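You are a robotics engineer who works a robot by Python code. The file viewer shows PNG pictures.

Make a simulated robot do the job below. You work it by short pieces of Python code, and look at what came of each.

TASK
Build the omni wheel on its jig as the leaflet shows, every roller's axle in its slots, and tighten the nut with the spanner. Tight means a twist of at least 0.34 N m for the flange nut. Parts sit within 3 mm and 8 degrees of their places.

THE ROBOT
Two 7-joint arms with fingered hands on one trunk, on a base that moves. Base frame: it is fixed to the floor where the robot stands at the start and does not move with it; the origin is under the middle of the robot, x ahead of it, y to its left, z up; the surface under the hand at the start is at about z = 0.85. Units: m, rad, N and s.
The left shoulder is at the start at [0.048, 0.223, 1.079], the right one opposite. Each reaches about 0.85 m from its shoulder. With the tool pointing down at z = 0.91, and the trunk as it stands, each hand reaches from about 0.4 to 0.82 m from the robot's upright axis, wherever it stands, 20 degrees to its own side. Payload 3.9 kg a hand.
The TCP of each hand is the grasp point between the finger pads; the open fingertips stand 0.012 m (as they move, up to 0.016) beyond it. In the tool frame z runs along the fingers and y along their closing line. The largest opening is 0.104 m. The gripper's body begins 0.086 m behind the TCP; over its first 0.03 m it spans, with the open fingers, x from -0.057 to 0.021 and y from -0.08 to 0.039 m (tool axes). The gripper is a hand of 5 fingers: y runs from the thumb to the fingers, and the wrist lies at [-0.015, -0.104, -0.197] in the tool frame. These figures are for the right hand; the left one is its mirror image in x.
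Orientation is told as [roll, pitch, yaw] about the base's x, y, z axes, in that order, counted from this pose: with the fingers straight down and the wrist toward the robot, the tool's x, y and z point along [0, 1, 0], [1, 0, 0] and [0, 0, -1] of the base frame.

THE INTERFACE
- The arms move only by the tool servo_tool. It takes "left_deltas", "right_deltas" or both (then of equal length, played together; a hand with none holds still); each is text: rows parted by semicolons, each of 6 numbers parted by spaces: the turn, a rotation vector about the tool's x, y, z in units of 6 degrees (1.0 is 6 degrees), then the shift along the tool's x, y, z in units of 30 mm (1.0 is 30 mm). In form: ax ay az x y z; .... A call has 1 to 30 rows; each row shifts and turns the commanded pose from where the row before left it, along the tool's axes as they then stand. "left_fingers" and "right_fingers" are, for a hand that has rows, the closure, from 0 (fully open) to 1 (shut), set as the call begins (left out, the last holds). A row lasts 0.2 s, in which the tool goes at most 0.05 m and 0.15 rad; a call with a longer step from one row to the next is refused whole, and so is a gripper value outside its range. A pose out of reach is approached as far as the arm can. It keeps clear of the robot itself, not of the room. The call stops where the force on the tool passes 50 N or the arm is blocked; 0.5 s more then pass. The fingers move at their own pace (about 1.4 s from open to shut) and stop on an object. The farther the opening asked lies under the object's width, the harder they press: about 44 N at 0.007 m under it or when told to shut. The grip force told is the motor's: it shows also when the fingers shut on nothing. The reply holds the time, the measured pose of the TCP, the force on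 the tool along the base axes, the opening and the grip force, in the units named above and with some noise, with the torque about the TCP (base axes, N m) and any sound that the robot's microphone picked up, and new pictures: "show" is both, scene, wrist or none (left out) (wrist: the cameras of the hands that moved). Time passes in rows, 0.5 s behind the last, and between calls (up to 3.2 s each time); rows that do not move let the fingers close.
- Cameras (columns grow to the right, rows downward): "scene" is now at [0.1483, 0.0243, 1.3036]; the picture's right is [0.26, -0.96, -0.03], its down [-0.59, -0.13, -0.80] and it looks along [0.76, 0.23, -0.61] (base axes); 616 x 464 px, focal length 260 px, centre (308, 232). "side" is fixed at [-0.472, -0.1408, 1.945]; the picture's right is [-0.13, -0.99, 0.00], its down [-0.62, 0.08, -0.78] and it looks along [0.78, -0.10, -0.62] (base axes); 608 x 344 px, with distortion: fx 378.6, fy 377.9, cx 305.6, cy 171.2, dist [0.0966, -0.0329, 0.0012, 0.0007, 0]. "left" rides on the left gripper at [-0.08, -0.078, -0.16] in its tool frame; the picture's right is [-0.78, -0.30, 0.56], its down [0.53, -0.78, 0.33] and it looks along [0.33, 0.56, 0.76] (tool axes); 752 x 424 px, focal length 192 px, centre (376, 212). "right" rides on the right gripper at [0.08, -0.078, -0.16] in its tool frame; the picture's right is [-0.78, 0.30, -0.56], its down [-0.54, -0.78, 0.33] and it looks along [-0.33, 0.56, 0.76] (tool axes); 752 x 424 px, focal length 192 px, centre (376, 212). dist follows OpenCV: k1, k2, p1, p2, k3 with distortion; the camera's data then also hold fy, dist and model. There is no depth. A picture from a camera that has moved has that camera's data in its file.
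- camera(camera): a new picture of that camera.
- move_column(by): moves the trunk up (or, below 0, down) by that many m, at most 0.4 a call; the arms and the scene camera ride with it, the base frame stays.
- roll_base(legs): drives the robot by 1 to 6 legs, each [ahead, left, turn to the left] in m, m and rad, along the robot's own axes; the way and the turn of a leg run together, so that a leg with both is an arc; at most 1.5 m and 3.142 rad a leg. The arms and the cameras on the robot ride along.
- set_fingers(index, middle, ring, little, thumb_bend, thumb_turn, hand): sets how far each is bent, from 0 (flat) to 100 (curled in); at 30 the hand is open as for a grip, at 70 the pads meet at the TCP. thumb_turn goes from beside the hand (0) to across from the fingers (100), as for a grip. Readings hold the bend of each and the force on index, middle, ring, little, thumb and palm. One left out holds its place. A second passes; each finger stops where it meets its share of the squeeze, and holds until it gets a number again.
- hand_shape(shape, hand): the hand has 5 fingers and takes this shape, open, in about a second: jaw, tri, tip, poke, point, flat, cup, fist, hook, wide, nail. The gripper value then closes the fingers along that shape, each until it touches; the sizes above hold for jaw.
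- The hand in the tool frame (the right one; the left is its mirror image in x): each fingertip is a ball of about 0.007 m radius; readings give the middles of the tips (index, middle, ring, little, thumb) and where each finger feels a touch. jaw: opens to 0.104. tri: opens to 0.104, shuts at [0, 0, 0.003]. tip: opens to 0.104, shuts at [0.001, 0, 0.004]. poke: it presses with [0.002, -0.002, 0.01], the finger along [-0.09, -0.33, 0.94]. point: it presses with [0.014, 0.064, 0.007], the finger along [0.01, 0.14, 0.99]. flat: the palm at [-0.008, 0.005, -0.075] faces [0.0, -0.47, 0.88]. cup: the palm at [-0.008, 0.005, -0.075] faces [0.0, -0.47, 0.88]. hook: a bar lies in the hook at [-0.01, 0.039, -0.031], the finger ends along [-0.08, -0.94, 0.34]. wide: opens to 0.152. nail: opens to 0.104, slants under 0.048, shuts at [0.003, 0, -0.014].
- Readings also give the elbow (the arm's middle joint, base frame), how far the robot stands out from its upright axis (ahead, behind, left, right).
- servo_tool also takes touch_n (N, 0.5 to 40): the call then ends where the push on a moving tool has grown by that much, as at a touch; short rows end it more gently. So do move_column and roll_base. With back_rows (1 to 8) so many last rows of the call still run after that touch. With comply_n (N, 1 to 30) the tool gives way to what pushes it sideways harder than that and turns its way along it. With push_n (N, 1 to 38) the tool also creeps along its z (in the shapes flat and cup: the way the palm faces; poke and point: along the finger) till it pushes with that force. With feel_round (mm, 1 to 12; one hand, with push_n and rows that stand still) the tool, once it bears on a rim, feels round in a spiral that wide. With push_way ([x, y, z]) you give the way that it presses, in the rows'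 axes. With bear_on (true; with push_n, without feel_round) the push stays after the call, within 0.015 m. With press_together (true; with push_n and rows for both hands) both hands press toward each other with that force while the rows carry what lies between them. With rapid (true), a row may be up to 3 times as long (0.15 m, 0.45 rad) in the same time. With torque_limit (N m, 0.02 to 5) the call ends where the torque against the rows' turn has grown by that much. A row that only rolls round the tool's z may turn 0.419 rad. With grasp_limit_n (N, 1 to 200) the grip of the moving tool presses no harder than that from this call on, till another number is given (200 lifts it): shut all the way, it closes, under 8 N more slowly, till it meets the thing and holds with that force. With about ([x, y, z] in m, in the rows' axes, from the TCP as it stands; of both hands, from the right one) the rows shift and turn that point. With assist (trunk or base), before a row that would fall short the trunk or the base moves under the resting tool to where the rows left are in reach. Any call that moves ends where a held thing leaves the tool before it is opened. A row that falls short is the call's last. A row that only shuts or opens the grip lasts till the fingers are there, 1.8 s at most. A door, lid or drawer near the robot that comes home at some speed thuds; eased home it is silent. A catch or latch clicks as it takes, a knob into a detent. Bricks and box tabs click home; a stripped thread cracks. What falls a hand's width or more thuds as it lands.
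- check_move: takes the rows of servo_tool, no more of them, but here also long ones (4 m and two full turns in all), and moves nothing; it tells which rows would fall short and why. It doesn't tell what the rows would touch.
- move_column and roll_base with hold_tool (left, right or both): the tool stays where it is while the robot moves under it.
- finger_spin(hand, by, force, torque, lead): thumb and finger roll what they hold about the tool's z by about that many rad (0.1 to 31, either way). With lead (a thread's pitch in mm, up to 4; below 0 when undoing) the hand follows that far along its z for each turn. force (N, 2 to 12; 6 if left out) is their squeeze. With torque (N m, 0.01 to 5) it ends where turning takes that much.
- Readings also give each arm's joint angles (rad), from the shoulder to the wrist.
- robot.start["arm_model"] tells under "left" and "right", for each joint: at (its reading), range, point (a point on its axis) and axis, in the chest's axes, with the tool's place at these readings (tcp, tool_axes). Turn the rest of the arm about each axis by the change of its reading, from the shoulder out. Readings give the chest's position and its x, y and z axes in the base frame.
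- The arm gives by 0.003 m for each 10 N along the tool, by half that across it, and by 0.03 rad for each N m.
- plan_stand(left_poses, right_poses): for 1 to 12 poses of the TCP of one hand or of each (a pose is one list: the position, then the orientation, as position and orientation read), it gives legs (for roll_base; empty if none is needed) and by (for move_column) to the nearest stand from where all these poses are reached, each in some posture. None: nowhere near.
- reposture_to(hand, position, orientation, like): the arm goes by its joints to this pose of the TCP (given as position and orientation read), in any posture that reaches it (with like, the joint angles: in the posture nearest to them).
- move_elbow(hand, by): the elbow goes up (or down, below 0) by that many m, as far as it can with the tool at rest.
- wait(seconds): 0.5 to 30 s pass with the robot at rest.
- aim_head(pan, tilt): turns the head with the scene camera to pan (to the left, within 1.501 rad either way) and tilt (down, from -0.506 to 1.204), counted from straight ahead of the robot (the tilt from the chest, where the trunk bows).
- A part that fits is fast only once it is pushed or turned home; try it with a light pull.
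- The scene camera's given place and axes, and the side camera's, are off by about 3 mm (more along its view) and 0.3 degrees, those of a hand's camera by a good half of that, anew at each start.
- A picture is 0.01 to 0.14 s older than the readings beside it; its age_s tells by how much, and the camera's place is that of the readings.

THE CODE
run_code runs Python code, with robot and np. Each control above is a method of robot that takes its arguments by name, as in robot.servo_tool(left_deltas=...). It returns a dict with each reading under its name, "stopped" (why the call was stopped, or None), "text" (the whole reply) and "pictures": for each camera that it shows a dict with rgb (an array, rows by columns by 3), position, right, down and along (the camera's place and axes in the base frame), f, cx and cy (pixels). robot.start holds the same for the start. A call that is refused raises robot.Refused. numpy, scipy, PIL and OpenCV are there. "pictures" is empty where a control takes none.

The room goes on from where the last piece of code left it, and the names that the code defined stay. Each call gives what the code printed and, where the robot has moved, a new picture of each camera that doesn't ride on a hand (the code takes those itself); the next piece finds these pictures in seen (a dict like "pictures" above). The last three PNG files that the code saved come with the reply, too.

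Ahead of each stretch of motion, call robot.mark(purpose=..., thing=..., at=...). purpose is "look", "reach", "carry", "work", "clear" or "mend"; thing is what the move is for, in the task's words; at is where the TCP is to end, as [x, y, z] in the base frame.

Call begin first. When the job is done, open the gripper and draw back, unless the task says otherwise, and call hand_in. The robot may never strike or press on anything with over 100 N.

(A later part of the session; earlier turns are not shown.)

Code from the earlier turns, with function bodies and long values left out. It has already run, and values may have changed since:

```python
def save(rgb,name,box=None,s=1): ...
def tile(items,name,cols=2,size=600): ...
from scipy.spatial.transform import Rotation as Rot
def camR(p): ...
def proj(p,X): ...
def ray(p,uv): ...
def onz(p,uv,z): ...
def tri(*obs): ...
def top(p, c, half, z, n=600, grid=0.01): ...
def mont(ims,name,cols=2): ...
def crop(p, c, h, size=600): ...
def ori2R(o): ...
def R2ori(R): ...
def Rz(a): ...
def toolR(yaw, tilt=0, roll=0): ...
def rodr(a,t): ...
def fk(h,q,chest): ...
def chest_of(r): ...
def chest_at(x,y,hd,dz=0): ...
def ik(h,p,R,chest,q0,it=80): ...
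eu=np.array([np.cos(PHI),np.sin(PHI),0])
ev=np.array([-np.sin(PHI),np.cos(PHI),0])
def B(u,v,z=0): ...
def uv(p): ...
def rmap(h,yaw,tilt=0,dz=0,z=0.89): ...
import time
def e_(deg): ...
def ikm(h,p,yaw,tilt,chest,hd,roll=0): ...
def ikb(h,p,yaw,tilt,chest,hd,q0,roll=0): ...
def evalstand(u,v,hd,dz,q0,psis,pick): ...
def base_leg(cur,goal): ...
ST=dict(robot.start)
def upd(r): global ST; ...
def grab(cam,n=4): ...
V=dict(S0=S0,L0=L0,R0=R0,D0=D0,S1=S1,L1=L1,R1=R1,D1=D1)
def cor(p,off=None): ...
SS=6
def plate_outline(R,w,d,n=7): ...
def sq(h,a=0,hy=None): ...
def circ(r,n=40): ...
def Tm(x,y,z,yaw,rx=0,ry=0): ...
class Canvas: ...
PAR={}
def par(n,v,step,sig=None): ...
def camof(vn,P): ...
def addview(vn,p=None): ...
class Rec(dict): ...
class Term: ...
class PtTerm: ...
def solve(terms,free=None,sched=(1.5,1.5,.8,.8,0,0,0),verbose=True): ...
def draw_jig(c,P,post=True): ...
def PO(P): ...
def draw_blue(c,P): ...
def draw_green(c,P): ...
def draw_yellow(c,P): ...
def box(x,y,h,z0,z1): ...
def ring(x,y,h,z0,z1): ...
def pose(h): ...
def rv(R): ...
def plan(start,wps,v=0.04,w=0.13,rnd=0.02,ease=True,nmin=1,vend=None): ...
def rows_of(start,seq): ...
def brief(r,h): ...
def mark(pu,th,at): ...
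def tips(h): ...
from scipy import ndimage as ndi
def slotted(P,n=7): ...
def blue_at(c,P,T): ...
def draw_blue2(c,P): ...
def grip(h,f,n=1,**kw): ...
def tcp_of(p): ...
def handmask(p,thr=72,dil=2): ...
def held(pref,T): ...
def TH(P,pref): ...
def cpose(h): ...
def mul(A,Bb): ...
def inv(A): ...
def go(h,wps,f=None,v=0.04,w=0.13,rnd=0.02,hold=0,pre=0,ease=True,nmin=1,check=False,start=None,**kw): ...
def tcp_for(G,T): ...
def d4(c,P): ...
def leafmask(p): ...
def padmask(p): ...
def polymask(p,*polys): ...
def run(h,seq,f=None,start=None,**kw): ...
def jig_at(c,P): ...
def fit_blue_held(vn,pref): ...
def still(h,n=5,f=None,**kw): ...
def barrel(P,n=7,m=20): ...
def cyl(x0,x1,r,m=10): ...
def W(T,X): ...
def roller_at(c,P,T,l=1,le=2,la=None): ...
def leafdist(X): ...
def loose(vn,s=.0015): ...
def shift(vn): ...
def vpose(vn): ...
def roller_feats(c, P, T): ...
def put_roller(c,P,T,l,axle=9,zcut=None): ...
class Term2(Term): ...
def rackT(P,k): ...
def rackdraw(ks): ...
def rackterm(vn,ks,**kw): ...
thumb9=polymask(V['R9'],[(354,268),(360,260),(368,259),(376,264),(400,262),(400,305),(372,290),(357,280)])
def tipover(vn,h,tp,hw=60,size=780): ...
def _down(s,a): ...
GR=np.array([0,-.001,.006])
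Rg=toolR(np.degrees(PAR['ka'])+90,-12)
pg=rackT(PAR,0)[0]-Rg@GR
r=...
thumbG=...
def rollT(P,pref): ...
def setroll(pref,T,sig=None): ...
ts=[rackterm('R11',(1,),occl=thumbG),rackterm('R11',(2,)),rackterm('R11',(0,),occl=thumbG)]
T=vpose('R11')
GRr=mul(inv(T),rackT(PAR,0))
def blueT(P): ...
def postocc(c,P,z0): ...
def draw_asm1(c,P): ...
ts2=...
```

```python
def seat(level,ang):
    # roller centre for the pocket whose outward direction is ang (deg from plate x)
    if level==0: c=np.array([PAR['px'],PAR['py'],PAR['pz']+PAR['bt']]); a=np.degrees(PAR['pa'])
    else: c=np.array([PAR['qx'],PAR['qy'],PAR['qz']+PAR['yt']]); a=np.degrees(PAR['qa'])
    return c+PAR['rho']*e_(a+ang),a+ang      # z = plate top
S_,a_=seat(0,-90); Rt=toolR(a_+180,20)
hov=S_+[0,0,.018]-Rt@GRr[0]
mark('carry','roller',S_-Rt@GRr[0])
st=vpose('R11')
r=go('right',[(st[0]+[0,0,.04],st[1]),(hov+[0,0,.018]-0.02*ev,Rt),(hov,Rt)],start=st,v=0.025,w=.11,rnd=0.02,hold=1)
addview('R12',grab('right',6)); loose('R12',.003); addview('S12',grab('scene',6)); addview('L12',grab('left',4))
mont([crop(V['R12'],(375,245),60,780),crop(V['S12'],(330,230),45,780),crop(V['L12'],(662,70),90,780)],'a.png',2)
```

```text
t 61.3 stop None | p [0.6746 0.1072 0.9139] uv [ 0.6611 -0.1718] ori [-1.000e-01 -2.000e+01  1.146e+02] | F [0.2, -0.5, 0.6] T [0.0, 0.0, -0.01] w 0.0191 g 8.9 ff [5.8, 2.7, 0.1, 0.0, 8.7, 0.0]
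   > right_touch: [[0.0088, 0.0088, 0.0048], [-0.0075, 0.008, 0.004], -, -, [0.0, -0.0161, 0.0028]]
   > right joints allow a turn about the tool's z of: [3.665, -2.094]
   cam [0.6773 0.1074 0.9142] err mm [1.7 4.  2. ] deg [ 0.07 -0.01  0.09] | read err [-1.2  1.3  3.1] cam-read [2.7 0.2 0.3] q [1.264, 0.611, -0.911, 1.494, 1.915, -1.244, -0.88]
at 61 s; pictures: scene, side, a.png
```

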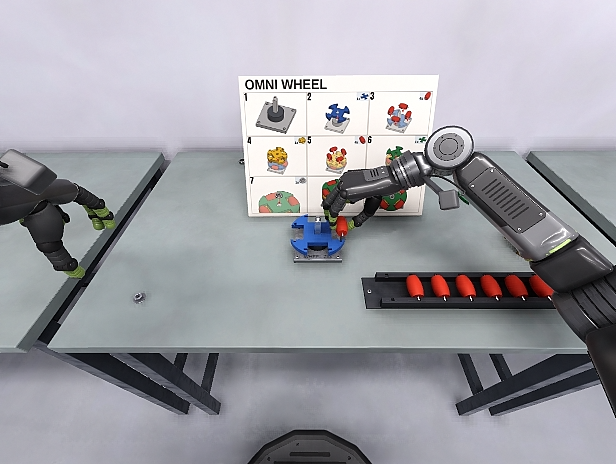

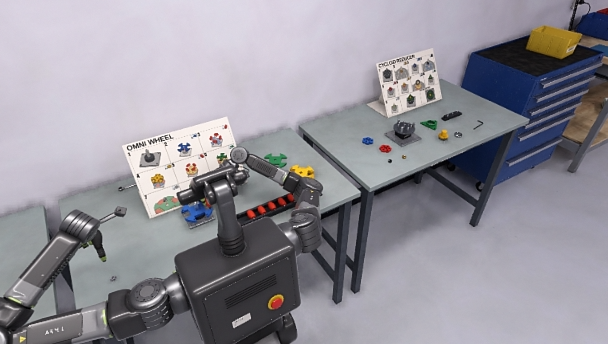

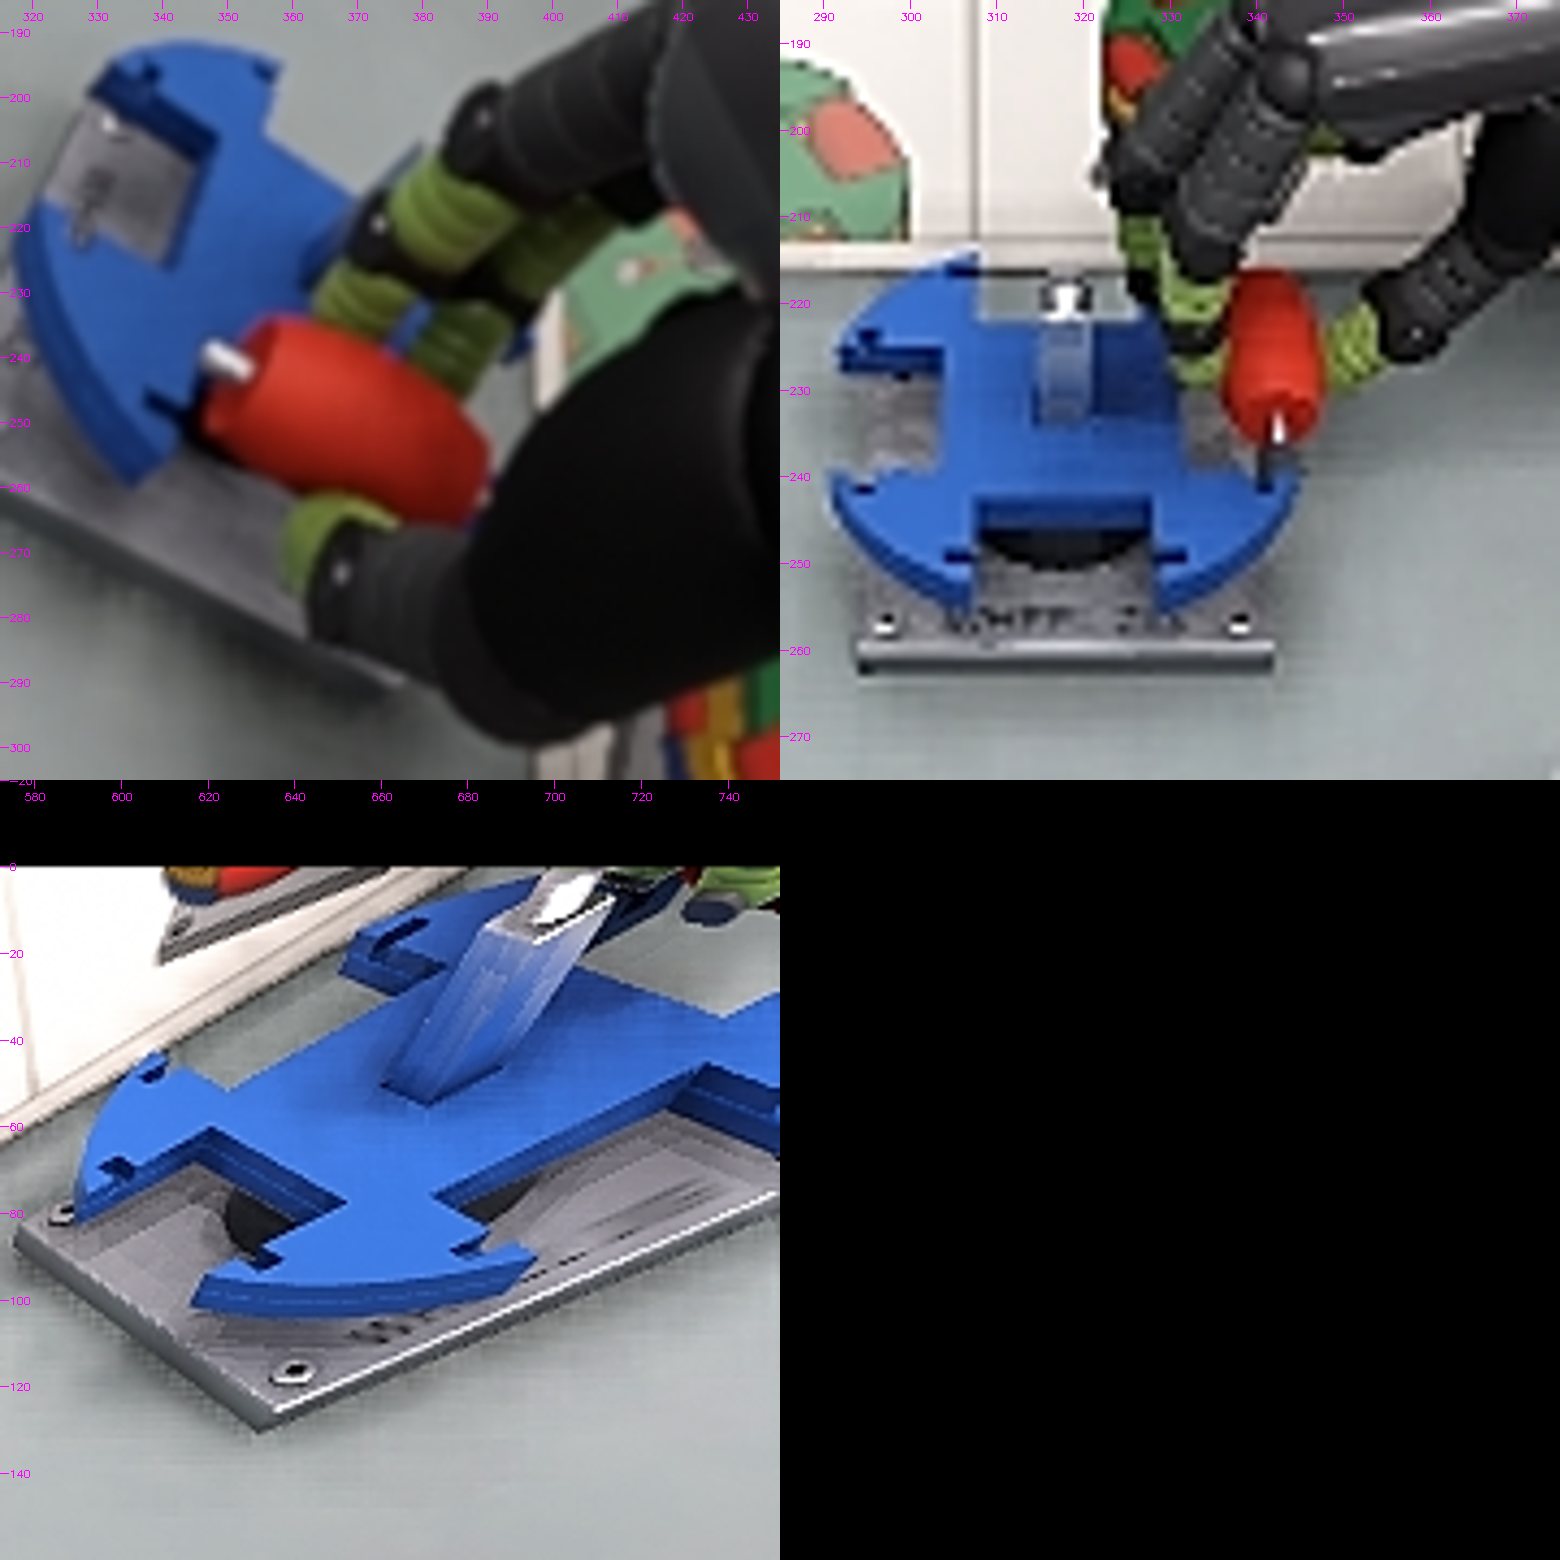

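```python
handG=thumbG|polymask(V['R11'],[(360,233),(364,222),(372,210),(384,198),(392,192),(420,175),(440,175),(440,240),(398,244),(394,240),(389,249),(384,247),(376,240),(368,235)])
handG=ndi.binary_dilation(handG,iterations=1)
def darkmask(p,thr=95):
    a=p['rgb'].astype(int); mx=a.max(2); sat=(mx-a.min(2))/(mx+1.); R_,G_,B_=a[...,0],a[...,1],a[...,2]
    m=((mx<thr)&(sat<.3))|((G_>B_+15)&(R_>B_+6)&(G_>R_+4))
    return ndi.binary_dilation(ndi.binary_closing(ndi.binary_opening(m),iterations=2),iterations=1)
LEAF=np.array([(0.6668,0.333,0.849),(0.8476,-0.0508,0.849),(0.8476+.05,-0.0508+.022,0.951),(0.6668+.05,0.333+.022,0.951)])
PLACED={0:[],1:[]}
def seatT(P,level,ang,dz=-.003):
    if level==0: c=np.array([P['px'],P['py'],P['pz']+P['bt']]); a=P['pa']
    else: c=np.array([P['qx'],P['qy'],P['qz']+P['yt']]); a=P['qa']
    a=a+np.radians(ang); return (c+P['rho']*np.array([np.cos(a),np.sin(a),0])+[0,0,dz],Rz(a+np.pi/2))
def clipped(c,P,T,z,l):
    b=W(T,barrel(P,7,24)); b[:,2]=np.maximum(b[:,2],z); c.hull(b,l)
def draw_asm(c,P,level):
    T=Tm(P['jx'],P['jy'],P['zt'],P['ja'])
    c.prism(T,sq(P['jh']),0,P['jt'],4,5); c.prism(T,circ(P['jr']),P['jt'],P['jb'],6,7)
    for a in PLACED[0]: c.hull(W(seatT(PAR,0,a),barrel(PAR)),9)
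    blue_at(c,P,blueT(P))
    if level==0:
        for a in PLACED[0]: clipped(c,PAR,seatT(PAR,0,a),PAR['pz']+PAR['bt'],9)
        postocc(c,P,.887)
    else:
        for a in PLACED[0]: c.hull(W(seatT(PAR,0,a),barrel(PAR)),9)
        for a in PLACED[1]: c.hull(W(seatT(PAR,1,a),barrel(PAR)),9)
        yellow_at(c,P,Tm(P['qx'],P['qy'],P['qz'],P['qa']))
        for a in PLACED[1]: clipped(c,PAR,seatT(PAR,1,a),PAR['qz']+PAR['yt'],9)
        postocc(c,P,PAR['qz']+PAR['yt']-.001)
def inhandT(P,vn):
    p,R=tcp_of(V[vn]); p=p+np.array([P['%s_j%d'%(vn,i)] for i in range(3)])@camR(V[vn])
    return mul((p,R),(np.array([P[vn+'x'],P[vn+'y'],P[vn+'z']]),Rot.from_rotvec([0,P[vn+'s'],P[vn+'a']]).as_matrix()))
def hoverfit(rvn,svn,level,ang,g0,j0=None,sig=(.0015,.001,.001),low=False):
    for n,v,s in zip('xyz',g0,sig): par(rvn+n,v,3e-4,s)
    par(rvn+'a',0,1.5e-2,.03); par(rvn+'s',0,1.5e-2,.03); loose(rvn,.003)
    if j0 is not None:
        for i,x in enumerate(camR(V[rvn])@j0): PAR['%s_j%d'%(rvn,i)]=x
    ztop=seat(level,ang)[0][2]
    def d(c,P):
        draw_asm(c,P,level); put_roller(c,P,inhandT(P,rvn),20)
    pts=ring(.656,.146,.064,.877,ztop)+list(W(inhandT(PAR,rvn),barrel(PAR,3,6)))
    def lm(vn):
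        c=Canvas(cor(V[vn]),np.array([0,0,V[vn]['rgb'].shape[1],V[vn]['rgb'].shape[0]])); c.poly([LEAF],1); return ndi.binary_dilation(c.im[SS//2::SS,SS//2::SS]>0,iterations=1)
    ts=[Term2(rvn,d,pts,occl=handG|lm(rvn),ign=(9,))]
    if svn: loose(svn,.0007); ts.append(Term2(svn,d,pts,occl=darkmask(V[svn])|lm(svn),ign=(9,)))
    fr=lambda n:n.startswith(rvn+'_j') or (svn and n.startswith(svn+'_j'))
    solve(ts[:1],free=fr,sched=(2,1.2),verbose=False)
    solve(ts,free=lambda n:fr(n) or n[:-1]==rvn,sched=(.8,0,0,0),verbose=lambda n:n[:-1]==rvn)
    T=inhandT(PAR,rvn); S_,a=seat(level,ang); dlt=T[0]-S_; ax=T[1][:,0]*np.sign(T[1][:,0]@e_(a+90))
    print('shift',(shift(rvn)*1e3).round(1),'offset mm radial %.1f axial %.1f height %.1f | yaw %.1f slope %.1f deg'%(dlt@e_(a)*1e3,dlt@e_(a+90)*1e3,dlt[2]*1e3,np.degrees(-np.arcsin(ax@e_(a))),np.degrees(np.arcsin(ax[2]))))
    return ts,T
t0=time.time()
ts,T=hoverfit('R12',None,0,-90,(0.0003,-.0025,.005),shift('R11'))
ts,T=hoverfit('R12','S12',0,-90,(0.0003,-.0025,.005),shift('R11')); print(time.time()-t0)
mont([t.show(780) for t in ts]+[t.synth(780) for t in ts],'a.png')
```

```text
R12a 0.0013(21.7); R12s -0.0090(21.0); R12x 0.0007(0.4); R12y -0.0031(0.5); R12z 0.0055(0.9)
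shift [-1.2 -3.4 -1.7] offset mm radial 1.1 axial 0.3 height 17.6 | yaw -0.2 slope 0.5 deg
R12a 0.0006(20.1); R12s -0.0099(19.6); R12x 0.0007(0.4); R12y -0.0032(0.4); R12z 0.0053(0.7)
shift [-1.2 -3.5 -1.5] offset mm radial 1.4 axial 0.2 height 17.8 | yaw -0.1 slope 0.6 deg
6.2817840576171875
at 61 s; pictures: a.png
```

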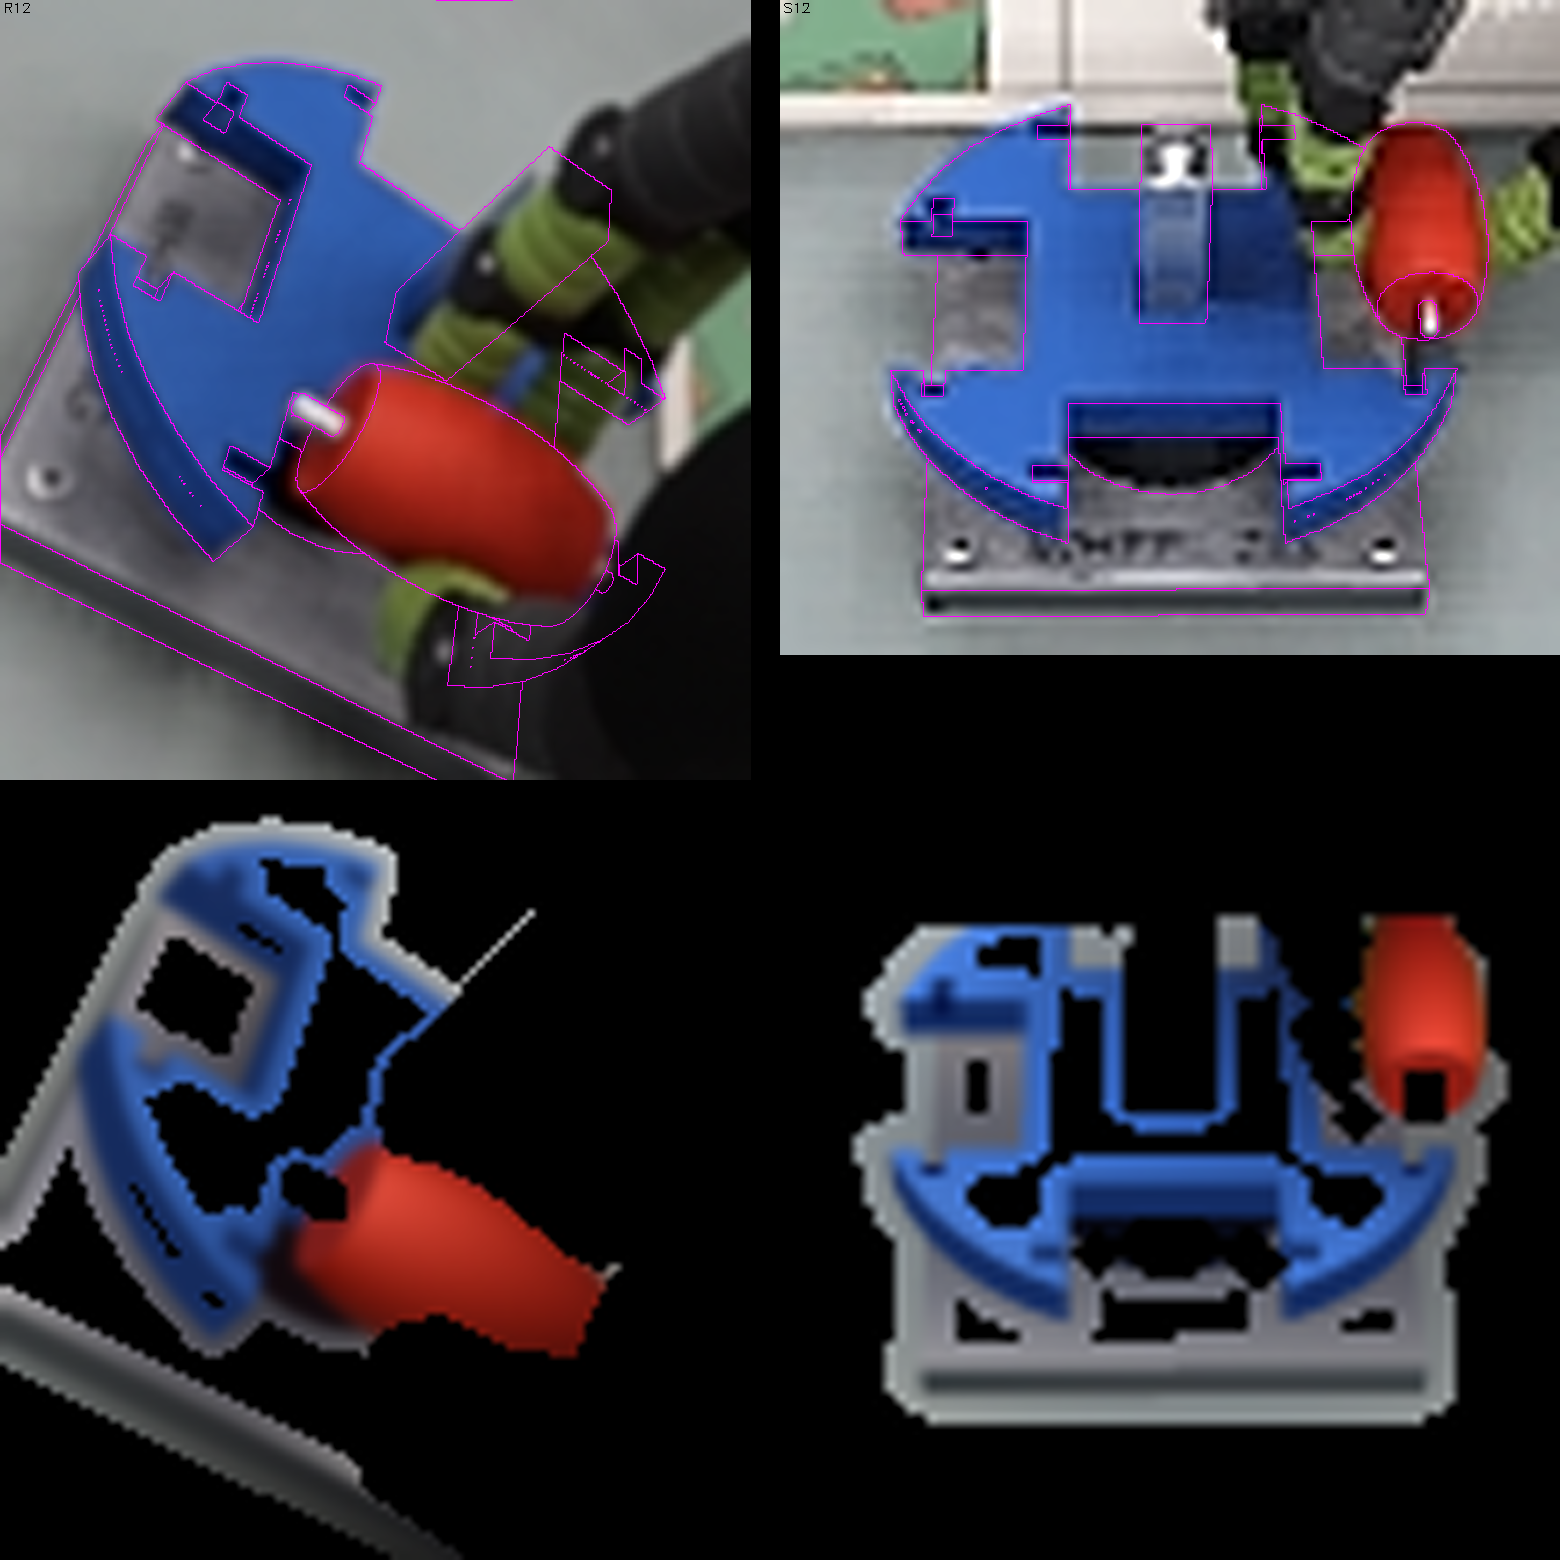

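```python
def lower(rvn,level,ang,zend=-.004,touch=2.5,turn=True):
    T=inhandT(PAR,rvn); S_,a=seat(level,ang); st=vpose(rvn); dlt=S_-T[0]; H=-dlt[2]-zend
    ax=T[1][:,0]*np.sign(T[1][:,0]@e_(a+90)); w=np.cross(ax,e_(a+90))*(0.7 if turn else 0); Q=Rot.from_rotvec(w).as_matrix()
    p1=T[0]+Q@(st[0]-T[0])+[dlt[0],dlt[1],0]; R1=Q@st[1]
    zs=[min(.001,H)]
    while zs[-1]<H-1e-6: zs.append(min(H,zs[-1]+(.003 if H-zs[-1]>.008 else .0015)))
    return run('right',[(p1-[0,0,z],R1) for z in zs],start=st,touch_n=touch)
NV=[12]
def snap(scene=True,n=5):
    NV[0]+=1; a='R%d'%NV[0]; addview(a,grab('right',n)); b=None
    if scene: b='S%d'%NV[0]; addview(b,grab('scene',n))
    return a,b
def gof(vn): return [PAR[vn+n] for n in 'xyz']
r=lower('R12',0,-90)
a,b=snap()
ts,T=hoverfit(a,b,0,-90,gof('R12'),shift('R12'),sig=(.0005,.0005,.0005))
mont([crop(V[a],(370,245),45,780),crop(V[b],(330,232),30,780)]+[t.show(780) for t in ts],'a.png')
```

```text
t 63.6 stop stopped in row 9 (right hand): the force on the tool changed by as much as was asked; the commanded pose now lies on the row's line, as far along as the tool got | p [0.6752 0.1075 0.8974] uv [ 0.6618 -0.1718] ori [  0.  -20.1 114.6] | F [-0.5, 0.0, 0.6] T [0.03, -0.02, 0.02] w 0.0185 g 9.1 ff [7.2, 2.3, 0.0, 0.0, 8.5, 0.0]
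   > right_touch: [[0.0106, 0.0101, 0.0061], [-0.0075, 0.0084, 0.0037], -, -, [0.0025, -0.0158, 0.0018]]
   > right joints allow a turn about the tool's z of: [3.665, -2.094]
   > stopped in row 9 (right hand): the force on the tool changed by as much as was asked; the commanded pose now lies on the row's line, as far along as the tool got
   cam [0.6773 0.1083 0.8978] err mm [1.9 3.3 7. ] deg [ 0.14 -0.22  0.02] | cam-read [2.1 0.8 0.4] chest [0.1819, -0.0481, 1.0825]
R13a 0.0046(19.4); R13s -0.0137(18.5); R13x 0.0010(0.3); R13y -0.0029(0.3); R13z 0.0052(0.4)
shift [-1.2 -3.9 -0.4] offset mm radial 0.6 axial 0.2 height 2.7 | yaw -0.3 slope 0.6 deg
at 64 s; pictures: scene, side, a.png
```

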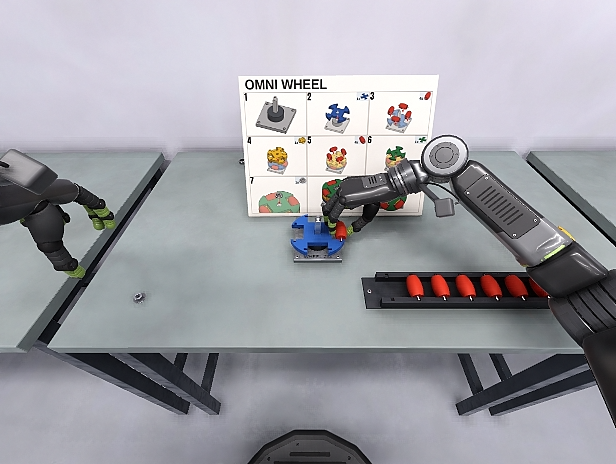

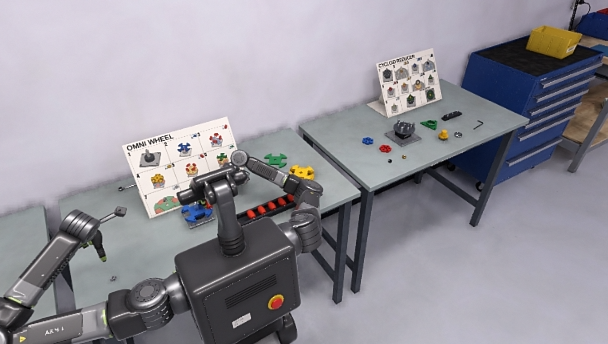

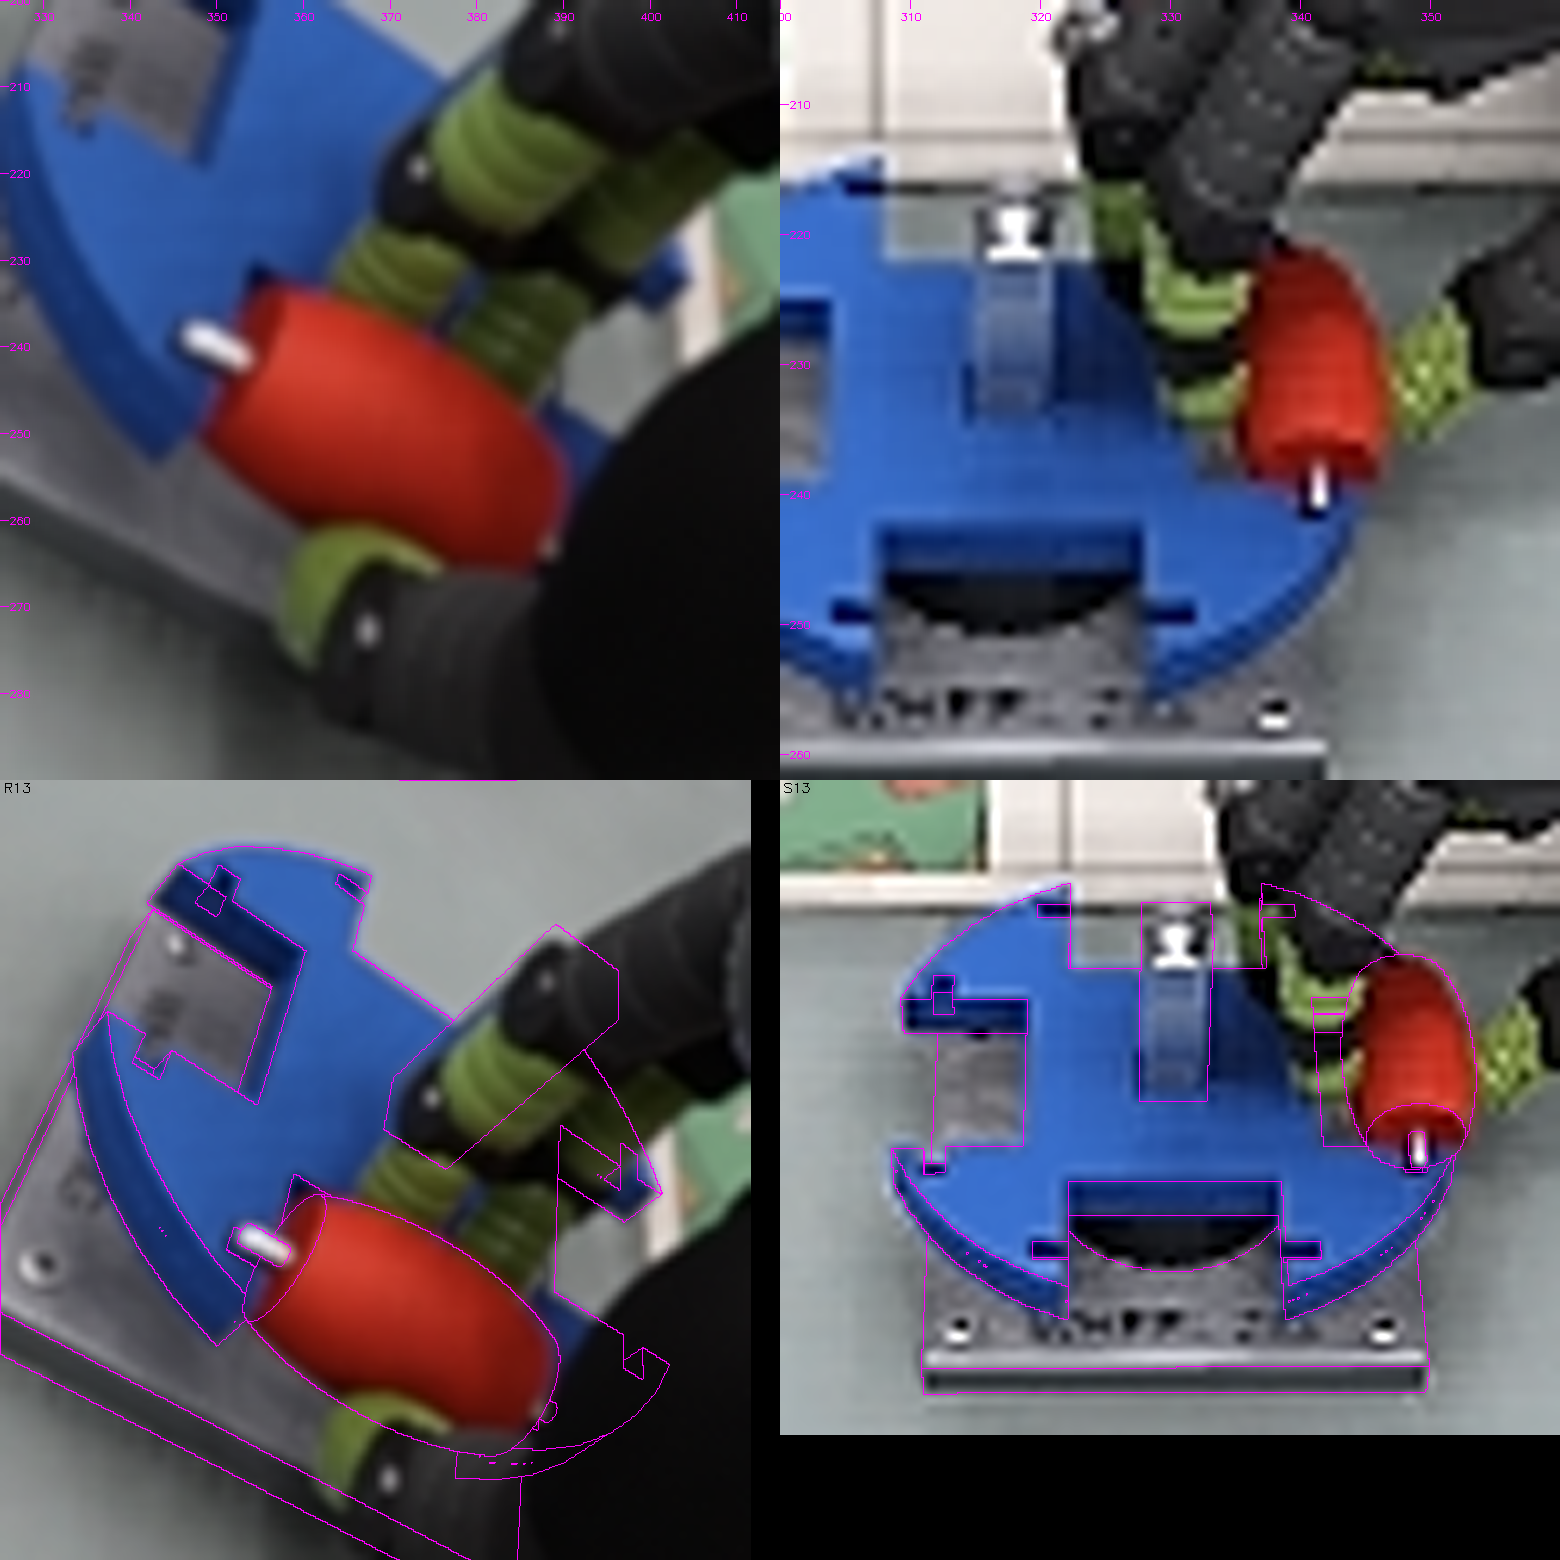

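```python
mark('clear','roller',vpose('R13')[0])
r=grip('right',0.68,n=2)
a,b=snap()
mont([crop(V[a],(370,245),45,780),crop(V[b],(330,232),30,780)],'a.png')
```

```text
t 65.4 stop None | p [0.6754 0.1077 0.8972] uv [ 0.662  -0.1717] ori [  0.  -20.1 114.5] | F [2.3, -1.7, -0.7] T [0.01, 0.04, -0.05] w 0.033 g 0.1 ff [0.0, 1.7, 0.0, 0.1, 0.1, 0.0]
   > left_mean force: [0.26, -0.17, -0.01]
   > right_mean force: [0.75, -0.6, 0.17]
   > right_touch: [-, [-0.003, 0.0448, -0.0115], -, -, -]
   > right joints allow a turn about the tool's z of: [3.665, -2.094]
   tips [[0.009, 0.0224, 0.0037], [-0.0093, 0.023, 0.0044], [0.0, -0.0245, 0.0031]]
at 65 s; pictures: scene, side, a.png
```

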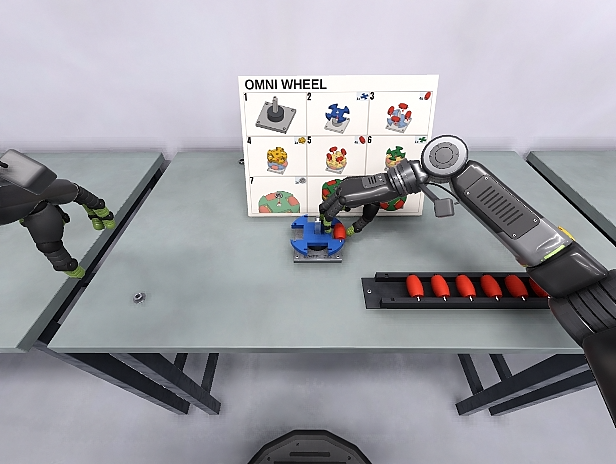

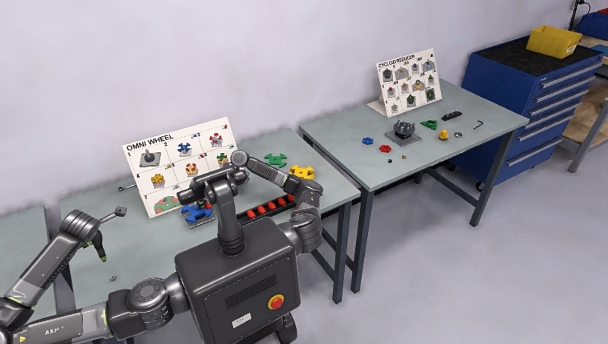

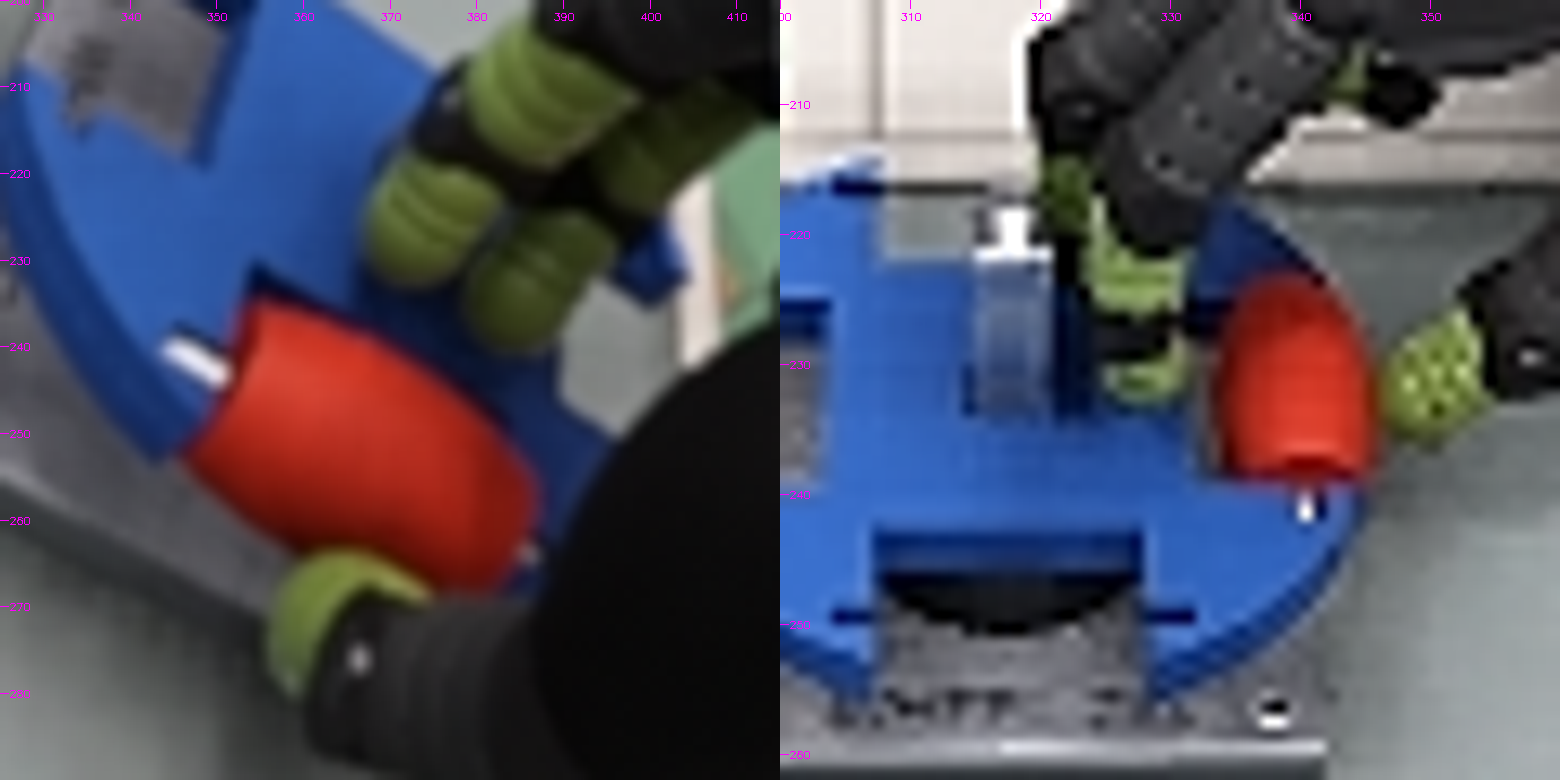

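```python
def seatfit(views,level,ang,name,occ):
    S_,a=seat(level,ang); setroll(name,(S_+[0,0,-.003],Rz(np.radians(a+90))),.003); ztop=S_[2]
    def d(c,P):
        T=rollT(P,name); put_roller(c,P,T,20,axle=None); im0=c.im.copy(); F=c.F
        draw_asm(c,P,level)
        # the plate hides the roller only where it lies nearer: take the part above the plate's top, and the rest where the background shows
        c2=Canvas(c.cam,c.win); clipped(c2,P,T,ztop,1)
        c3=Canvas(c.cam,c.win); To=blueT(P) if level==0 else Tm(P['qx'],P['qy'],P['qz']+P['yt']-P['bt'],P['qa']); c3.poly([W(To,np.c_[PO(P),np.full(len(PO(P)),P['bt'])])],1)
        m=(im0>=20)&((c2.im>0)|(c3.im==0))&(c.im!=9); c.im[m]=im0[m]
        sg=np.sign(((c.p-T[0])@T[1])[0]); c.hull(W(T,cyl(sg*P['hl'],sg*.027,.0015)),9)
    pts=ring(.656,.146,.064,.877,ztop)
    ts=[Term2(vn,d,pts,occl=o|leafmask(V[vn]),ign=(9,)) for vn,o in zip(views,occ)]
    solve(ts,free=lambda n:n[:-1]==name or any(n.startswith(v+'_j') for v in views),sched=(1,.5,0,0),verbose=False)
    T=rollT(PAR,name); dlt=T[0]-S_; ax=T[1][:,0]*np.sign(T[1][:,0]@e_(a+90))
    print('seated: radial %.1f axial %.1f height %.1f | yaw %.1f slope %.1f'%(dlt@e_(a)*1e3,dlt@e_(a+90)*1e3,dlt[2]*1e3,np.degrees(-np.arcsin(ax@e_(a))),np.degrees(np.arcsin(ax[2]))))
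    return ts
def setshift(vn,j0,s=.003):
    loose(vn,s)
    for i,x in enumerate(camR(V[vn])@j0): PAR['%s_j%d'%(vn,i)]=x
setshift('R14',shift('R13'))
ts=seatfit(['R14','S14'],0,-90,'s0',[handG|padmask(V['R14']),darkmask(V['S14'])])
PLACED[0].append(-90)
Rg=toolR(np.degrees(PAR['ka'])+90,-8)
GR=np.array([0,-.002,.008])
def pickpose(k): return rackT(PAR,k)[0]-Rg@GR
st=vpose('R14'); pg=pickpose(1)
mark('reach','roller',pg)
r=go('right',[(st[0]-st[1][:,2]*.04,st[1]),(pg+[0,0,.055]+.01*eu,Rg),(pg+[0,0,.024],Rg)],start=st,v=.025,w=.11,rnd=.02,hold=1)
def rackloc(k,j0):
    a,_=snap(False); setshift(a,j0)
    ts=[rackterm(a,(kk,),occl=thumb9|padmask(V[a])) for kk in range(k,min(8,k+3))]
    solve(ts,free=lambda n:n.startswith(a+'_j'),sched=(2,1,.5,0,0),verbose=False)
    T=vpose(a); print(a,'shift',(shift(a)*1e3).round(1),'to go mm',((pickpose(k)-T[0])*1e3).round(1),'roller in tool',(T[1].T@(rackT(PAR,k)[0]-T[0])*1e3).round(1))
    return a,ts
a,ts2=rackloc(1,shift('R11'))
mont([t.show(520) for t in ts]+[crop(grab('scene'),(330,235),35,520)]+[t.show(520) for t in ts2],'a.png',3)
```

```text
seated: radial -0.3 axial -0.1 height -2.5 | yaw 0.4 slope 0.5
t 68.0 stop None | p [ 0.6153 -0.0585  0.9004] uv [ 0.5404 -0.2999] ori [  0.2   7.7 114.1] | F [0.6, 0.2, 0.1] T [0.0, 0.0, -0.02] w 0.033 g 0.0 ff [0.0, 0.0, 0.0, 0.0, 0.1, 0.0]
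   > right joints allow a turn about the tool's z of: [3.491, -2.793]
   cam [ 0.6162 -0.0573  0.9018] err mm [-1.   3.7  1.1] deg [ 0.2   0.37 -0.31] | read err [-1.  -0.9  0.2] cam-read [0.9 1.2 1.4] q [1.314, 0.986, -0.976, 2.014, 1.78, -1.473, -0.581]
R15 shift [-1.6 -3.6 -0.5] to go mm [  2.6  -0.1 -24.7] roller in tool [-2.5  0.1 32.6]
at 68 s; pictures: scene, side, a.png
```

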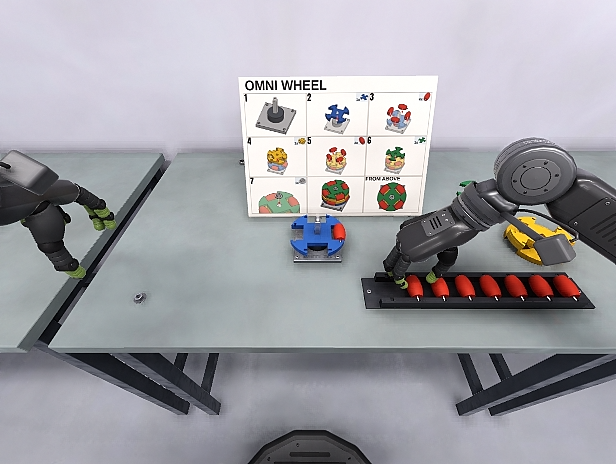

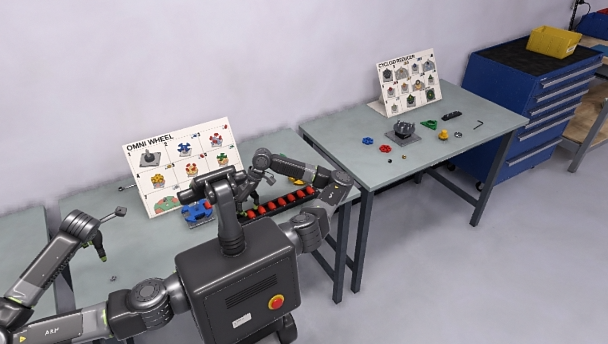

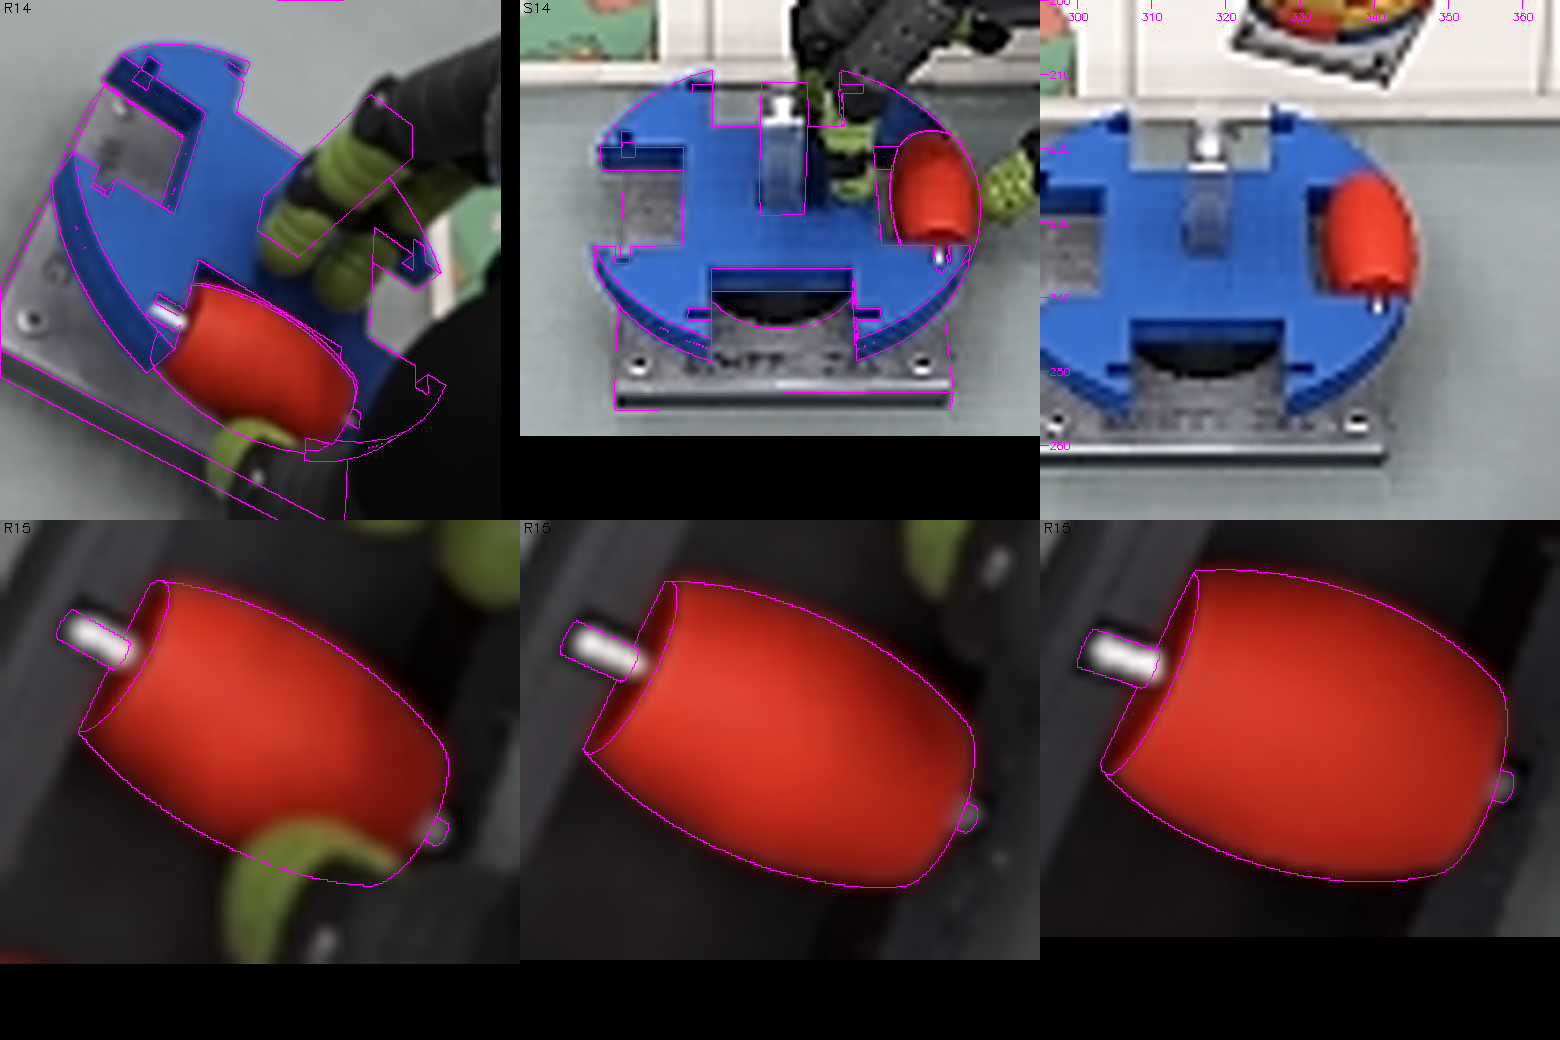

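```python
def pick(k,a):
    st=vpose(a); pg=pickpose(k)
    go('right',[(pg+[0,0,.016],Rg),(pg,Rg)],start=st,v=.007,rnd=0,touch_n=3)
    if ST['stopped']: return None
    grip('right',1.0,grasp_limit_n=9)
    b,_=snap(False); setshift(b,shift(a))
    ks=list(range(k,min(8,k+3)))
    ts=[rackterm(b,(kk,),occl=thumbG) for kk in ks]
    solve(ts,free=lambda n:n.startswith(b+'_j'),sched=(1,.5,0,0),verbose=False)
    T=vpose(b); g=T[1].T@(rackT(PAR,k)[0]-T[0]); print(b,'shift',(shift(b)*1e3).round(1),'roller in tool',(g*1e3).round(1))
    g[1]-=.001
    return b,g
def carry(b,g,level,ang,tilt,via):
    S_,a=seat(level,ang); yaw=a+180 if tilt>0 else a
    Rt=toolR(yaw,tilt); hov=S_+[0,0,.018]-Rt@g; st=vpose(b)
    mark('carry','roller',S_-Rt@g)
    wp=[(st[0]+[0,0,.04],st[1])]+via(hov,Rt,st)+[(hov,Rt)]
    go('right',wp,start=st,v=.03,w=.12,rnd=.02,hold=1)
    a,s=snap()
    return a,s
res=pick(1,a)
if res:
    b,g=res
    a,s=carry(b,g,0,90,-18,lambda hov,Rt,st:[(np.r_[(0.35*hov+0.65*st[0])[:2],0.968],Rg),(np.r_[hov[:2],0.968]+.004*ev,Rt)])
    ts,T=hoverfit(a,s,0,90,g,shift(b))
    mont([crop(V[a],(370,245),60,780),crop(V[s],(310,225),40,780)]+[t.show(780) for t in ts],'a.png')
```

```text
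t 69.6 stop None | p [ 0.6186 -0.0583  0.8771] uv [ 0.5435 -0.3011] ori [ -0.3   8.  114.6] | F [-0.4, -0.2, -1.4] T [0.02, -0.02, -0.01] w 0.033 g 0.0 ff [0.0, 0.0, 0.0, 0.0, 0.0, 0.1]
   > right joints allow a turn about the tool's z of: [2.967, -2.793]
   cam [ 0.6201 -0.0575  0.8782] err mm [2.9 3.4 1.6] deg [-0.05 -0.29  0.22] | read err [0.7 0.3 1.4] cam-read [1.5 0.8 1.1] q [1.267, 0.988, -0.995, 2.011, 1.731, -1.438, -0.62]
t 70.8 stop None | p [ 0.6187 -0.0588  0.8772] uv [ 0.5434 -0.3016] ori [ -0.3   8.  114.6] | F [0.1, -0.5, 1.3] T [-0.01, 0.03, -0.03] w 0.0183 g 9.0 ff [3.8, 3.9, 0.1, 0.0, 8.7, 0.0]
   > left_mean force: [-0.15, 0.09, 0.03]
   > right_mean force: [-0.1, 0.03, 0.05]
   > right_touch: [[0.0089, 0.012, 0.0047], [-0.0069, 0.0108, 0.0056], -, -, [0.0, -0.0135, 0.0041]]
   > right joints allow a turn about the tool's z of: [2.967, -2.793]
   tips [[0.009, 0.0174, 0.0038], [-0.0097, 0.0152, 0.0037], [0.0005, -0.018, 0.0024]]
R16 shift [-1.5 -3.5 -1.1] roller in tool [ 1.2 -0.9  8.4]
t 74.1 stop None | p [0.6344 0.1961 0.9123] uv [ 0.6598 -0.0743] ori [-1.000e-01  1.790e+01  1.145e+02] | F [0.0, -0.4, 0.0] T [-0.03, 0.0, -0.04] w 0.0178 g 9.6 ff [4.7, 4.3, 0.1, 0.0, 8.9, 0.0]
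   > right_touch: [[0.0089, 0.011, 0.0049], [-0.0072, 0.0099, 0.0056], -, -, [0.0005, -0.0126, 0.0035]]
   > right joints allow a turn about the tool's z of: [2.618, -0.873]
   cam [0.6354 0.197  0.9137] err mm [-0.3  3.2 -0.4] deg [0.1  0.06 0.15] | read err [-1.2 -0.3 -1.9] cam-read [1.  0.9 1.4] q [1.611, 0.133, -1.227, 1.23, 1.532, -1.557, -0.501]
R17a 0.0109(20.8); R17s -0.0107(21.7); R17x 0.0009(0.5); R17y -0.0013(0.4); R17z 0.0084(0.8)
shift [-1.6 -1.9  0.2] offset mm radial 2.5 axial 0.8 height 17.6 | yaw -0.3 slope -0.8 deg
at 74 s; pictures: scene, side, a.png
```

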